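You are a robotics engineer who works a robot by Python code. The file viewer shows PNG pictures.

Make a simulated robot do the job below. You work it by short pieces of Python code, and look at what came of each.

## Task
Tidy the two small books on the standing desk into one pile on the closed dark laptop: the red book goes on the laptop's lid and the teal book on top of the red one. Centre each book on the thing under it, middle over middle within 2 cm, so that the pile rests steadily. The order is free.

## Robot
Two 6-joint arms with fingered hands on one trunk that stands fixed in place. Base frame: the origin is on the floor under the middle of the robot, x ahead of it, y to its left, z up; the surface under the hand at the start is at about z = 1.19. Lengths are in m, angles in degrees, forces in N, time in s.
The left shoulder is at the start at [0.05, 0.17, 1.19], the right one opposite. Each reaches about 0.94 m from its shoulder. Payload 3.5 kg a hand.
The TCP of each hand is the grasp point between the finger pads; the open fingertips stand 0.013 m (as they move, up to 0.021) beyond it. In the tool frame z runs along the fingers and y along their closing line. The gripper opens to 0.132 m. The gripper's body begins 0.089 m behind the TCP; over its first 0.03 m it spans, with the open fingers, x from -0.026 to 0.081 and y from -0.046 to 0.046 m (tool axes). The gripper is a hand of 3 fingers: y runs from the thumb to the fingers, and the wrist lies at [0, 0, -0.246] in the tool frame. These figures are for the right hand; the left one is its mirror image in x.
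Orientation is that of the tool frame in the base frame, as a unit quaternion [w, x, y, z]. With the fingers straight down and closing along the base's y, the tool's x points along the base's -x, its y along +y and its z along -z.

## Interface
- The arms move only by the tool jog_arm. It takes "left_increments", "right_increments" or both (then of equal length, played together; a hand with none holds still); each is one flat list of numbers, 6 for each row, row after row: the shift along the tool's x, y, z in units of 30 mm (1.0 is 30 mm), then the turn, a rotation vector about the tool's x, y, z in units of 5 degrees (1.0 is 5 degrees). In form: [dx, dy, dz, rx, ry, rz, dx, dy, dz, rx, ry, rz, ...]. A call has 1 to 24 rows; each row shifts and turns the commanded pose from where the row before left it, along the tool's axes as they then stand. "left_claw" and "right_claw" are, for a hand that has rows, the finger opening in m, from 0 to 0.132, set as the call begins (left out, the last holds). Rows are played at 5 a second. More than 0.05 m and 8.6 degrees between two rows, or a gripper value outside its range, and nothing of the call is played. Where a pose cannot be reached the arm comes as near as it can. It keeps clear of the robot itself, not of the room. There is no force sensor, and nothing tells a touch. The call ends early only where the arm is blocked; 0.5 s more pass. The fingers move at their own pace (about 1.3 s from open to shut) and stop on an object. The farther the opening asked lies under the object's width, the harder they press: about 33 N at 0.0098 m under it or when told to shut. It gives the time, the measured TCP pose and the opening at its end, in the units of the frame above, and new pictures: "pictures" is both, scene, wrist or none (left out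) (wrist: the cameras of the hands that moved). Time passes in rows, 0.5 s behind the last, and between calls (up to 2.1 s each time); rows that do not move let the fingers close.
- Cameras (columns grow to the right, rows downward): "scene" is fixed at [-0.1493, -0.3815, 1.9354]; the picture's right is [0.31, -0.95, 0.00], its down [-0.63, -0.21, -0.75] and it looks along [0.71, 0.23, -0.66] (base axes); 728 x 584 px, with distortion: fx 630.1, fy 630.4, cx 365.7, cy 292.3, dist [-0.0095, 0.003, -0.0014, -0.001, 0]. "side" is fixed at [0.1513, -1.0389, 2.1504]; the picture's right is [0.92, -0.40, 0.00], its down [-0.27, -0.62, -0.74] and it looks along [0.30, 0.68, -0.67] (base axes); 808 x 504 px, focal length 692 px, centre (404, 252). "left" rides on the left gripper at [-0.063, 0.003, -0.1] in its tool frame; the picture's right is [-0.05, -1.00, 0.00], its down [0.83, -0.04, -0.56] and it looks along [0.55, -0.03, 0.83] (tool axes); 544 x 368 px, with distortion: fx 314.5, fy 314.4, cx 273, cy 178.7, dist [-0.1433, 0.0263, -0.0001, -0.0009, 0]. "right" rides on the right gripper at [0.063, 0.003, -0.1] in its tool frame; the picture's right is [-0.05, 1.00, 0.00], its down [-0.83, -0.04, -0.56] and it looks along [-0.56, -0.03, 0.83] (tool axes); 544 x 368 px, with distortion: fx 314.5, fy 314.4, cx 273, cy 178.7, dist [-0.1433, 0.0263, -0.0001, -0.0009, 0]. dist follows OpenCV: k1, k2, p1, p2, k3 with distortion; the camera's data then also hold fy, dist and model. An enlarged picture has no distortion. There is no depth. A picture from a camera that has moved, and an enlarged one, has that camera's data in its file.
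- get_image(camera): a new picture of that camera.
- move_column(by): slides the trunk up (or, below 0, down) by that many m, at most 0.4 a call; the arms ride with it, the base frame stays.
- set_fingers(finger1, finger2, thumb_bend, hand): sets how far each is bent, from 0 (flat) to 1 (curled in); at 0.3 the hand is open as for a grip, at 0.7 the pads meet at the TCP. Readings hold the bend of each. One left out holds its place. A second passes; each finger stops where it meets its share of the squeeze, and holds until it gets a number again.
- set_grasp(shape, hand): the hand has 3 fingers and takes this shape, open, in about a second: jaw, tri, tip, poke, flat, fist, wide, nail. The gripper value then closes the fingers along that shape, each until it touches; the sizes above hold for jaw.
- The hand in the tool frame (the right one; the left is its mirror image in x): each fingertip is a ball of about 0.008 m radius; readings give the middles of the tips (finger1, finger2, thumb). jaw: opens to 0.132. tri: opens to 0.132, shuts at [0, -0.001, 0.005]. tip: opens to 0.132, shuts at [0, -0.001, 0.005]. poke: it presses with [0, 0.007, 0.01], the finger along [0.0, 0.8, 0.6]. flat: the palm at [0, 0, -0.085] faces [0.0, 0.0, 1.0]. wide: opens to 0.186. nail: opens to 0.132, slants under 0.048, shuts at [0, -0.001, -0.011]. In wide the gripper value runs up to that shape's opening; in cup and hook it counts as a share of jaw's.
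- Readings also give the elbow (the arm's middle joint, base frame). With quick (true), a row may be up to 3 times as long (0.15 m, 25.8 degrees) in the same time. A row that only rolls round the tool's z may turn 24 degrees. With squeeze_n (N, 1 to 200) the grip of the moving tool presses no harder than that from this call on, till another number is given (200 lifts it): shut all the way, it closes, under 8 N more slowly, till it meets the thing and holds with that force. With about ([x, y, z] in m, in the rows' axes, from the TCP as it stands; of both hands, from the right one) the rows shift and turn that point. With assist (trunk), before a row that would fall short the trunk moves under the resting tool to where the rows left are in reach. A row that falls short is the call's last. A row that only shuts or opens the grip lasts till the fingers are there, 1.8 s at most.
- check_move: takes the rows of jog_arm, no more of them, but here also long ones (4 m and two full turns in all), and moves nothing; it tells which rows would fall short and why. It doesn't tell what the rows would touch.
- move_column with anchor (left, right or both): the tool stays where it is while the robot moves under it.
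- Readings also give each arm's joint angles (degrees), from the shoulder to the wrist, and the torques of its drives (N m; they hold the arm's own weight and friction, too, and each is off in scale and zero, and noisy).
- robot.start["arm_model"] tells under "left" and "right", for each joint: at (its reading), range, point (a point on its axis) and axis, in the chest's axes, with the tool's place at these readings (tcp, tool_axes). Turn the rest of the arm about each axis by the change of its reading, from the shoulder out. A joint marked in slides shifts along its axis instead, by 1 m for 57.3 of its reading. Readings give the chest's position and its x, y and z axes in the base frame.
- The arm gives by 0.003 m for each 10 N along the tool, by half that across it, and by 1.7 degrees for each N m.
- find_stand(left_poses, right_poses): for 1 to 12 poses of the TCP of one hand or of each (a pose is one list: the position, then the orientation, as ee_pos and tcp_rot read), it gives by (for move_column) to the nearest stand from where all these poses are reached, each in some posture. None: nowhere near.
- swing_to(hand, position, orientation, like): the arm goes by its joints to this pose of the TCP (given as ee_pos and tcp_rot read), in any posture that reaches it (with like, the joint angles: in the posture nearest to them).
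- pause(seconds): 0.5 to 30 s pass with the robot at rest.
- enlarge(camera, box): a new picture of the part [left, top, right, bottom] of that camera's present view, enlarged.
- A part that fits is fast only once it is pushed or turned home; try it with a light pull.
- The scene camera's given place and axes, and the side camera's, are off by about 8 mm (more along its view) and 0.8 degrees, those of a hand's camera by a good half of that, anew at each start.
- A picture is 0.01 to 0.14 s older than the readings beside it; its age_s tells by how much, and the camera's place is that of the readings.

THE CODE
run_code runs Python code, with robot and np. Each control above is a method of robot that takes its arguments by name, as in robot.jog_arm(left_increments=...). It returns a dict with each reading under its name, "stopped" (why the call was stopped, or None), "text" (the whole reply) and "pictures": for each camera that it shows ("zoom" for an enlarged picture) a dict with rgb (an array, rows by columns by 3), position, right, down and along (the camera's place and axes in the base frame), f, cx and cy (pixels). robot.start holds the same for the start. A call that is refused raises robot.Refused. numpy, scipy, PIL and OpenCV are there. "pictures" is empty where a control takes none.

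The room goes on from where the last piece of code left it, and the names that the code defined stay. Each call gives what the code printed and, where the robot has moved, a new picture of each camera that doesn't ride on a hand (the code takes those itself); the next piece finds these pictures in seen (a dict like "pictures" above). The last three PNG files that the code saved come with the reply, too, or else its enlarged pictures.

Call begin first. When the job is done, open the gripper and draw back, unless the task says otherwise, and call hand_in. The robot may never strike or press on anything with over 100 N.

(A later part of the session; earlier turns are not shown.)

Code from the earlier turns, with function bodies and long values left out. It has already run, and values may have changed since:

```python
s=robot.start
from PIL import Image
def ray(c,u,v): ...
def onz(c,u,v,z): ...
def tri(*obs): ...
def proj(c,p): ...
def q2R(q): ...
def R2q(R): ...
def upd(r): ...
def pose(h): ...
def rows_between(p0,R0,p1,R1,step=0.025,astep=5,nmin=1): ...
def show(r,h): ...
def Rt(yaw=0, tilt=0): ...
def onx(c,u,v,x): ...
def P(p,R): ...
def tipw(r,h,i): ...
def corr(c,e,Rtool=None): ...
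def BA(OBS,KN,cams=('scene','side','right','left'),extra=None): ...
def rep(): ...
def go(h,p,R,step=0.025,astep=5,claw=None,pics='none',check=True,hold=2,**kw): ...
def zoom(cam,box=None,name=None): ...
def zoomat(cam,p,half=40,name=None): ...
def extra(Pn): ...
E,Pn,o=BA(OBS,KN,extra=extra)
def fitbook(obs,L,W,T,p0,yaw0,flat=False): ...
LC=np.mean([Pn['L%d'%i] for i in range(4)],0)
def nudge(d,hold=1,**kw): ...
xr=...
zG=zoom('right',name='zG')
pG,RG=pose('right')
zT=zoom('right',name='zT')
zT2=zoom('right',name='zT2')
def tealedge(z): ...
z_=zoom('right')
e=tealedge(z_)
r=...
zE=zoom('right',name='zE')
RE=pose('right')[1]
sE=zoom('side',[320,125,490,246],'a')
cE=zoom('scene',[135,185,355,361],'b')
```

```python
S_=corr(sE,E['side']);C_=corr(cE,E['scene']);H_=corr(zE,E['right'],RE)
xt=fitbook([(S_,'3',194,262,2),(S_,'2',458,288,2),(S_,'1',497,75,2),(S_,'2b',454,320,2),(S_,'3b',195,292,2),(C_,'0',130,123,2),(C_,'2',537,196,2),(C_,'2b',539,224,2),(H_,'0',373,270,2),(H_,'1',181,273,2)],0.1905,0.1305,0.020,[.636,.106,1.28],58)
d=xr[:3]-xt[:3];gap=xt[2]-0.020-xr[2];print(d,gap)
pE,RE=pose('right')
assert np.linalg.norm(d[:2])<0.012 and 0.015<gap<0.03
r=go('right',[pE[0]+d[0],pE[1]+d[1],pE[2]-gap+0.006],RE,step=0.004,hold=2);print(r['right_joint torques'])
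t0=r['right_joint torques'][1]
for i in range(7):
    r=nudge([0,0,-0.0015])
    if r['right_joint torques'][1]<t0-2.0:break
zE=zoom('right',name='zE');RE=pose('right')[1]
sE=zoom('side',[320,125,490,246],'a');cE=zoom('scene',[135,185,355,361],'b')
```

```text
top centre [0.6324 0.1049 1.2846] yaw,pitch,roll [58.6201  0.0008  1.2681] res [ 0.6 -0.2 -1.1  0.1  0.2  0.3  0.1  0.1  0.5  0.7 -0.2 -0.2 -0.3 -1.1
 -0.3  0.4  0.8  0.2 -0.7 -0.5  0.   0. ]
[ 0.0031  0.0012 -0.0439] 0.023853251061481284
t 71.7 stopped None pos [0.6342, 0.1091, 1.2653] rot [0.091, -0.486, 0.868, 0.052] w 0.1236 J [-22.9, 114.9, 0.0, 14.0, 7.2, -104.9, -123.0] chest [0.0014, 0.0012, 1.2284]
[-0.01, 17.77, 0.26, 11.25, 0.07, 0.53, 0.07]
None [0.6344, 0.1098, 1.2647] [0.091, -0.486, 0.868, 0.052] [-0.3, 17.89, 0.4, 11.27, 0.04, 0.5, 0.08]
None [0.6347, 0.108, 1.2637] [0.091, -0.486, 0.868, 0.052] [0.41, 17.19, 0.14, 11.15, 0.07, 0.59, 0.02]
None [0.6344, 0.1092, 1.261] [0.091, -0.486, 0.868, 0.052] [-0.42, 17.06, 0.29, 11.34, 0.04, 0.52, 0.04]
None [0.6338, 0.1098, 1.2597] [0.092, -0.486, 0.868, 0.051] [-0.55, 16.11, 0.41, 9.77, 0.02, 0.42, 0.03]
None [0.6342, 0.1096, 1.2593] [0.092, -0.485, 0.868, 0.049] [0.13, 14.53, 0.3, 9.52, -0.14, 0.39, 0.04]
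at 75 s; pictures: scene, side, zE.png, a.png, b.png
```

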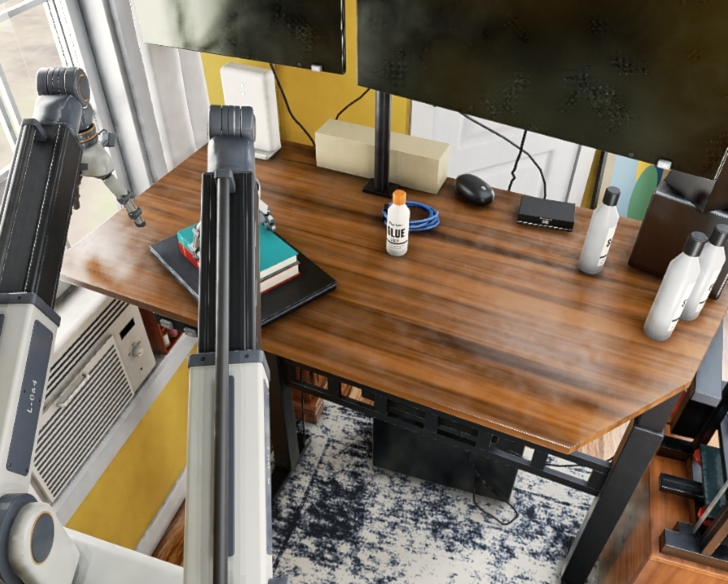

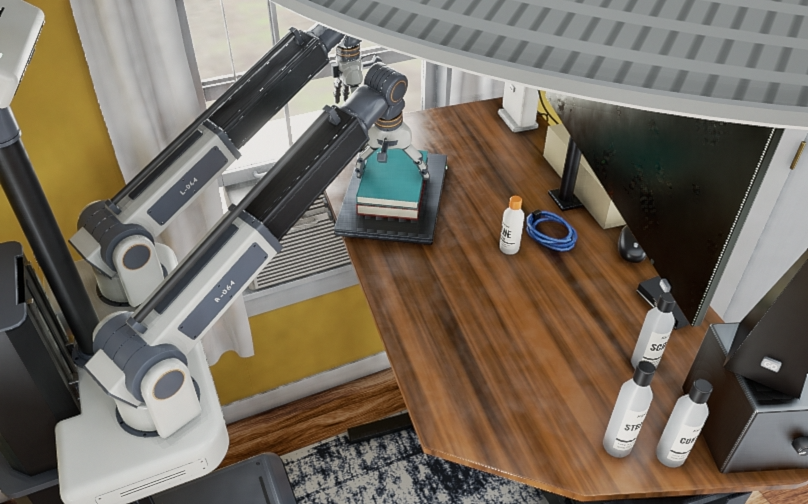

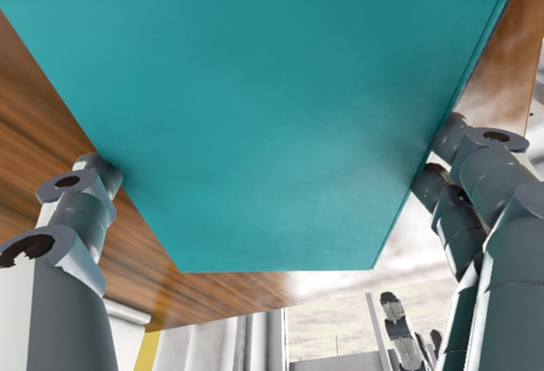

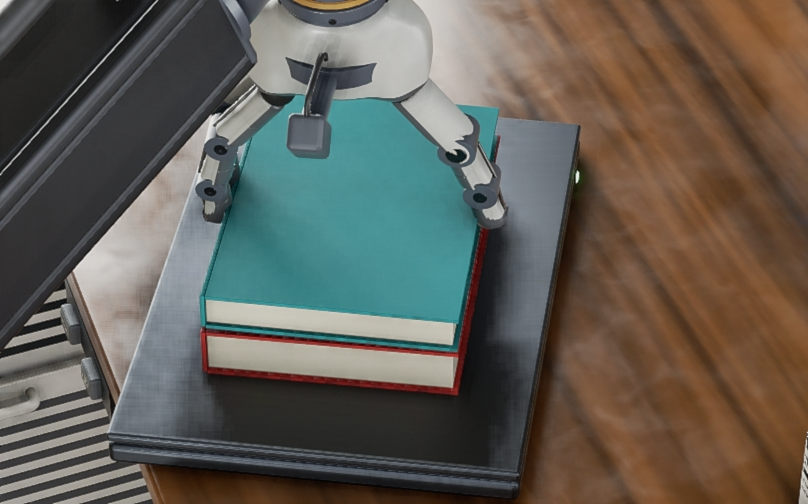

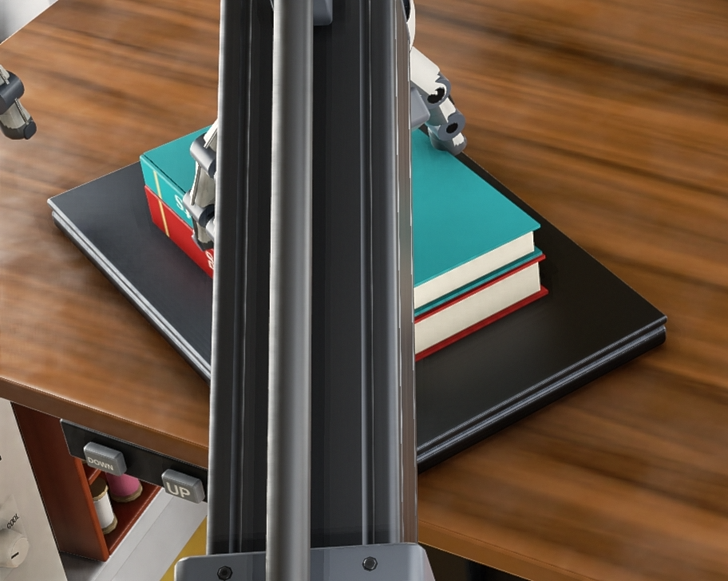

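```python
r=upd(robot.jog_arm(right_increments=[0.0]*6*5,right_claw=0.165));show(r,'right');print(r['right_fingertips'])
p0,R0=pose('right')
r=go('right',[p0[0]-0.003,p0[1]-0.003,1.315],Rt(58,17),step=0.008,hold=2)
zE=zoom('right',name='zE');RE=pose('right')[1]
r=go('right',[0.57,-0.15,1.32],Rt(25,19),step=0.025,astep=4,hold=1)
r=go('right',[0.54,-0.36,1.32],Rt(0,20),step=0.025,astep=4,hold=2)
r=upd(robot.pause(seconds=2))
sF=zoom('side',[320,125,490,246],'a');cF=zoom('scene',[135,185,355,361],'b')
```

```text
t 77.0 stopped None pos [0.6338, 0.1092, 1.2595] rot [0.092, -0.485, 0.868, 0.051] w 0.1645 J [-22.9, 114.2, 0.0, 13.8, 7.1, -104.2, -123.1] chest [0.0011, 0.0012, 1.2285]
[[0.0118, 0.0896, -0.0046], [-0.012, 0.09, -0.0042], [0.0003, -0.0918, -0.0068]]
t 79.0 stopped None pos [0.6311, 0.1069, 1.3142] rot [0.128, -0.479, 0.865, 0.072] w 0.1645 J [-21.6, 118.9, 0.0, 14.1, 10.4, -104.9, -122.5] chest [0.0012, 0.0012, 1.2285]
t 82.5 stopped None pos [0.5718, -0.1521, 1.3174] rot [0.16, -0.216, 0.962, 0.037] w 0.1645 J [2.1, 125.8, 0.0, 7.6, 9.2, -108.6, -113.1] chest [0.001, 0.0008, 1.2285]
t 84.8 stopped None pos [0.5408, -0.3591, 1.3201] rot [0.173, -0.001, 0.985, 0.004] w 0.1645 J [25.3, 125.8, 0.0, 7.6, 9.2, -107.6, -111.2] chest [0.001, 0.0006, 1.2285]
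at 87 s; pictures: scene, side, zE.png, a.png, b.png
```

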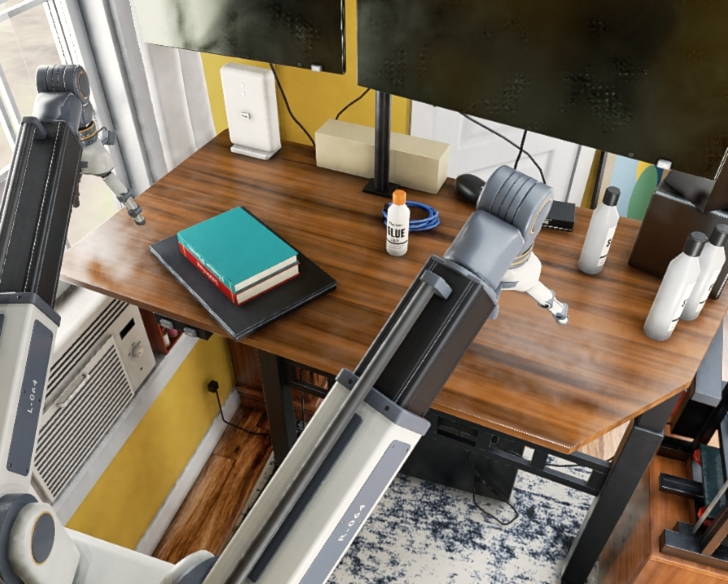

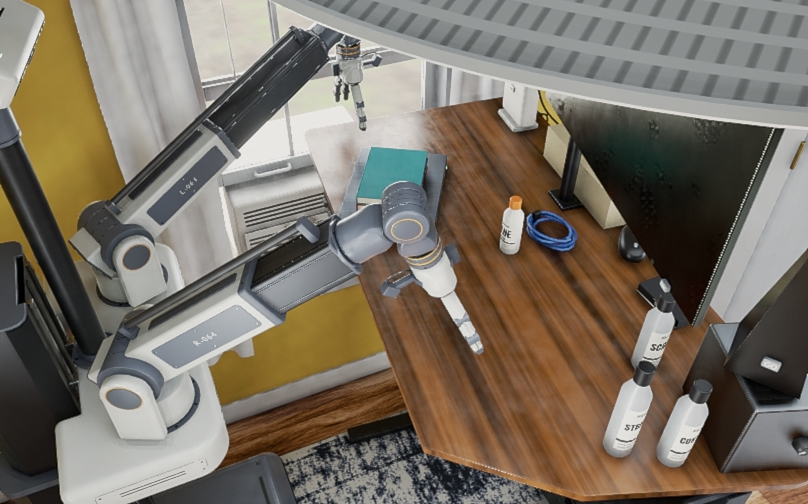

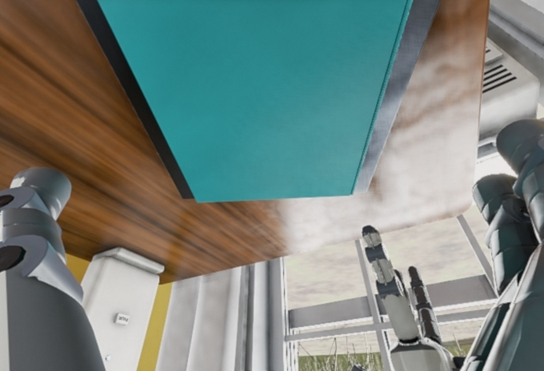

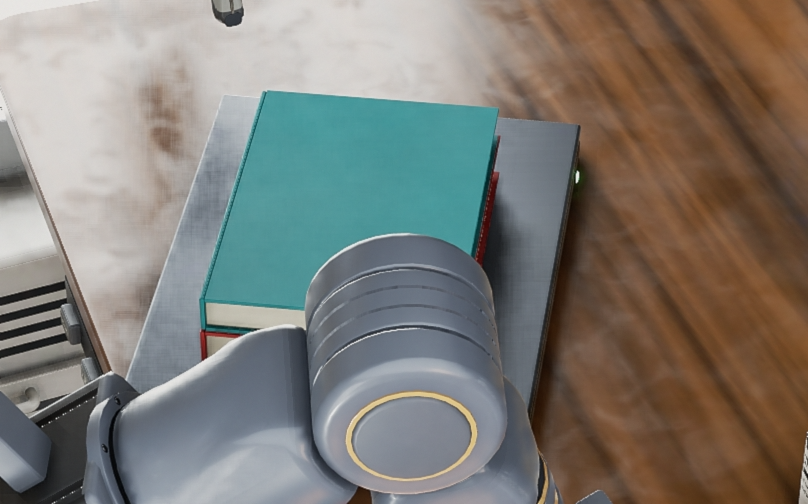

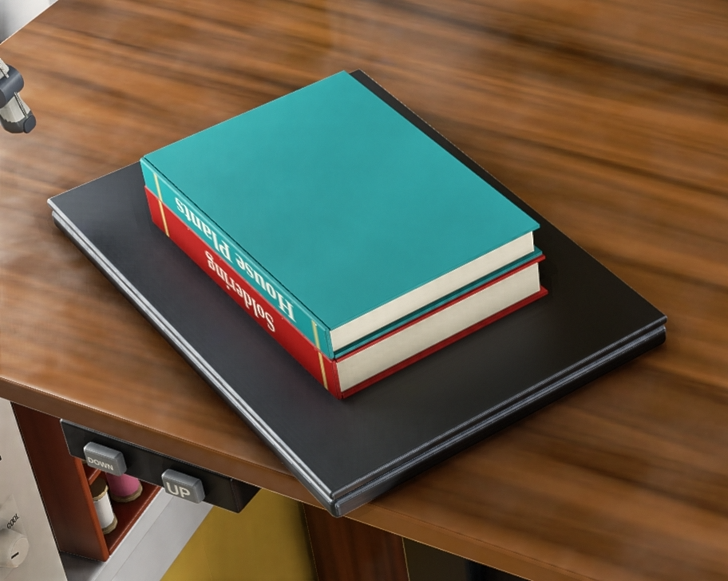

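```python
S_=corr(sF,E['side']);C_=corr(cF,E['scene']);H_=corr(zE,E['right'],RE)
xt=fitbook([(S_,'0',264,91,2),(S_,'1',499,109,2),(S_,'3',200,298,2),(C_,'0',140,159,2),(C_,'1',343,71,2),(C_,'2',540,227,2),(C_,'3',327,331,2),(H_,'0',354,194,1),(H_,'1',196,202,1)],0.1905,0.1305,0.020,[.636,.106,1.26],58)
print('teal-red',xt[:3]-xr[:3],'red-laptop',xr[:3]-LC)
a=robot.get_image(camera='scene')['pictures']['scene']['rgb'];b=s['pictures']['scene']['rgb']
Image.fromarray(((a.astype(int)+b)//2).astype('uint8')).save('blend.png')
a=robot.get_image(camera='side')['pictures']['side']['rgb'];b=s['pictures']['side']['rgb']
Image.fromarray(((a.astype(int)+b)//2).astype('uint8')).save('blend2.png')
```

```text
top centre [0.634  0.1049 1.2613] yaw,pitch,roll [58.4283  0.2093 -0.2059] res [ 0.2  0.   0.3  0.1 -0.1  0.9  0.3 -0.1  1.1  0.2  0.1 -1.  -0.5  0.1
  0.2  0.7  1.1 -0.2  0.  -0. ]
teal-red [-0.0015 -0.0013  0.0205] red-laptop [-0.0005  0.0003  0.026 ]
at 87 s; pictures: blend.png, blend2.png
```

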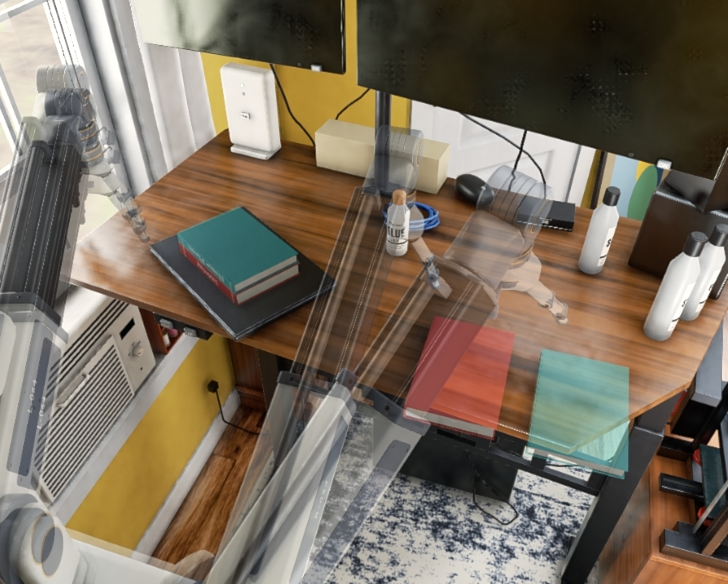

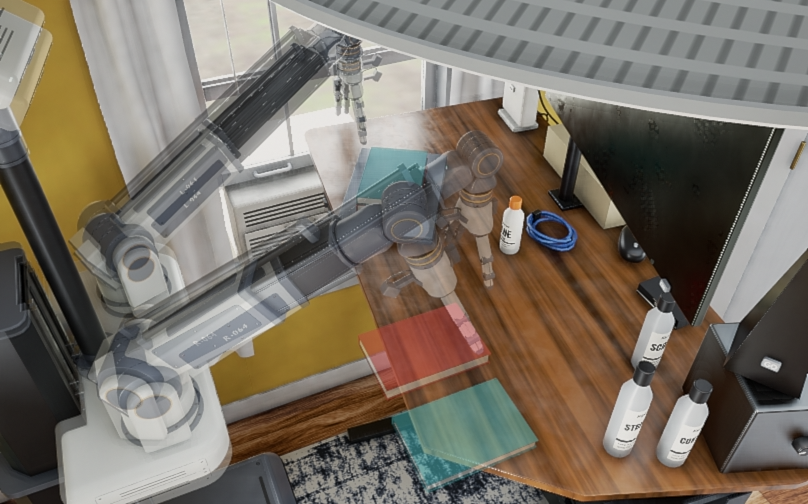

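Request:
hand_in()

```text
Handed in.
```

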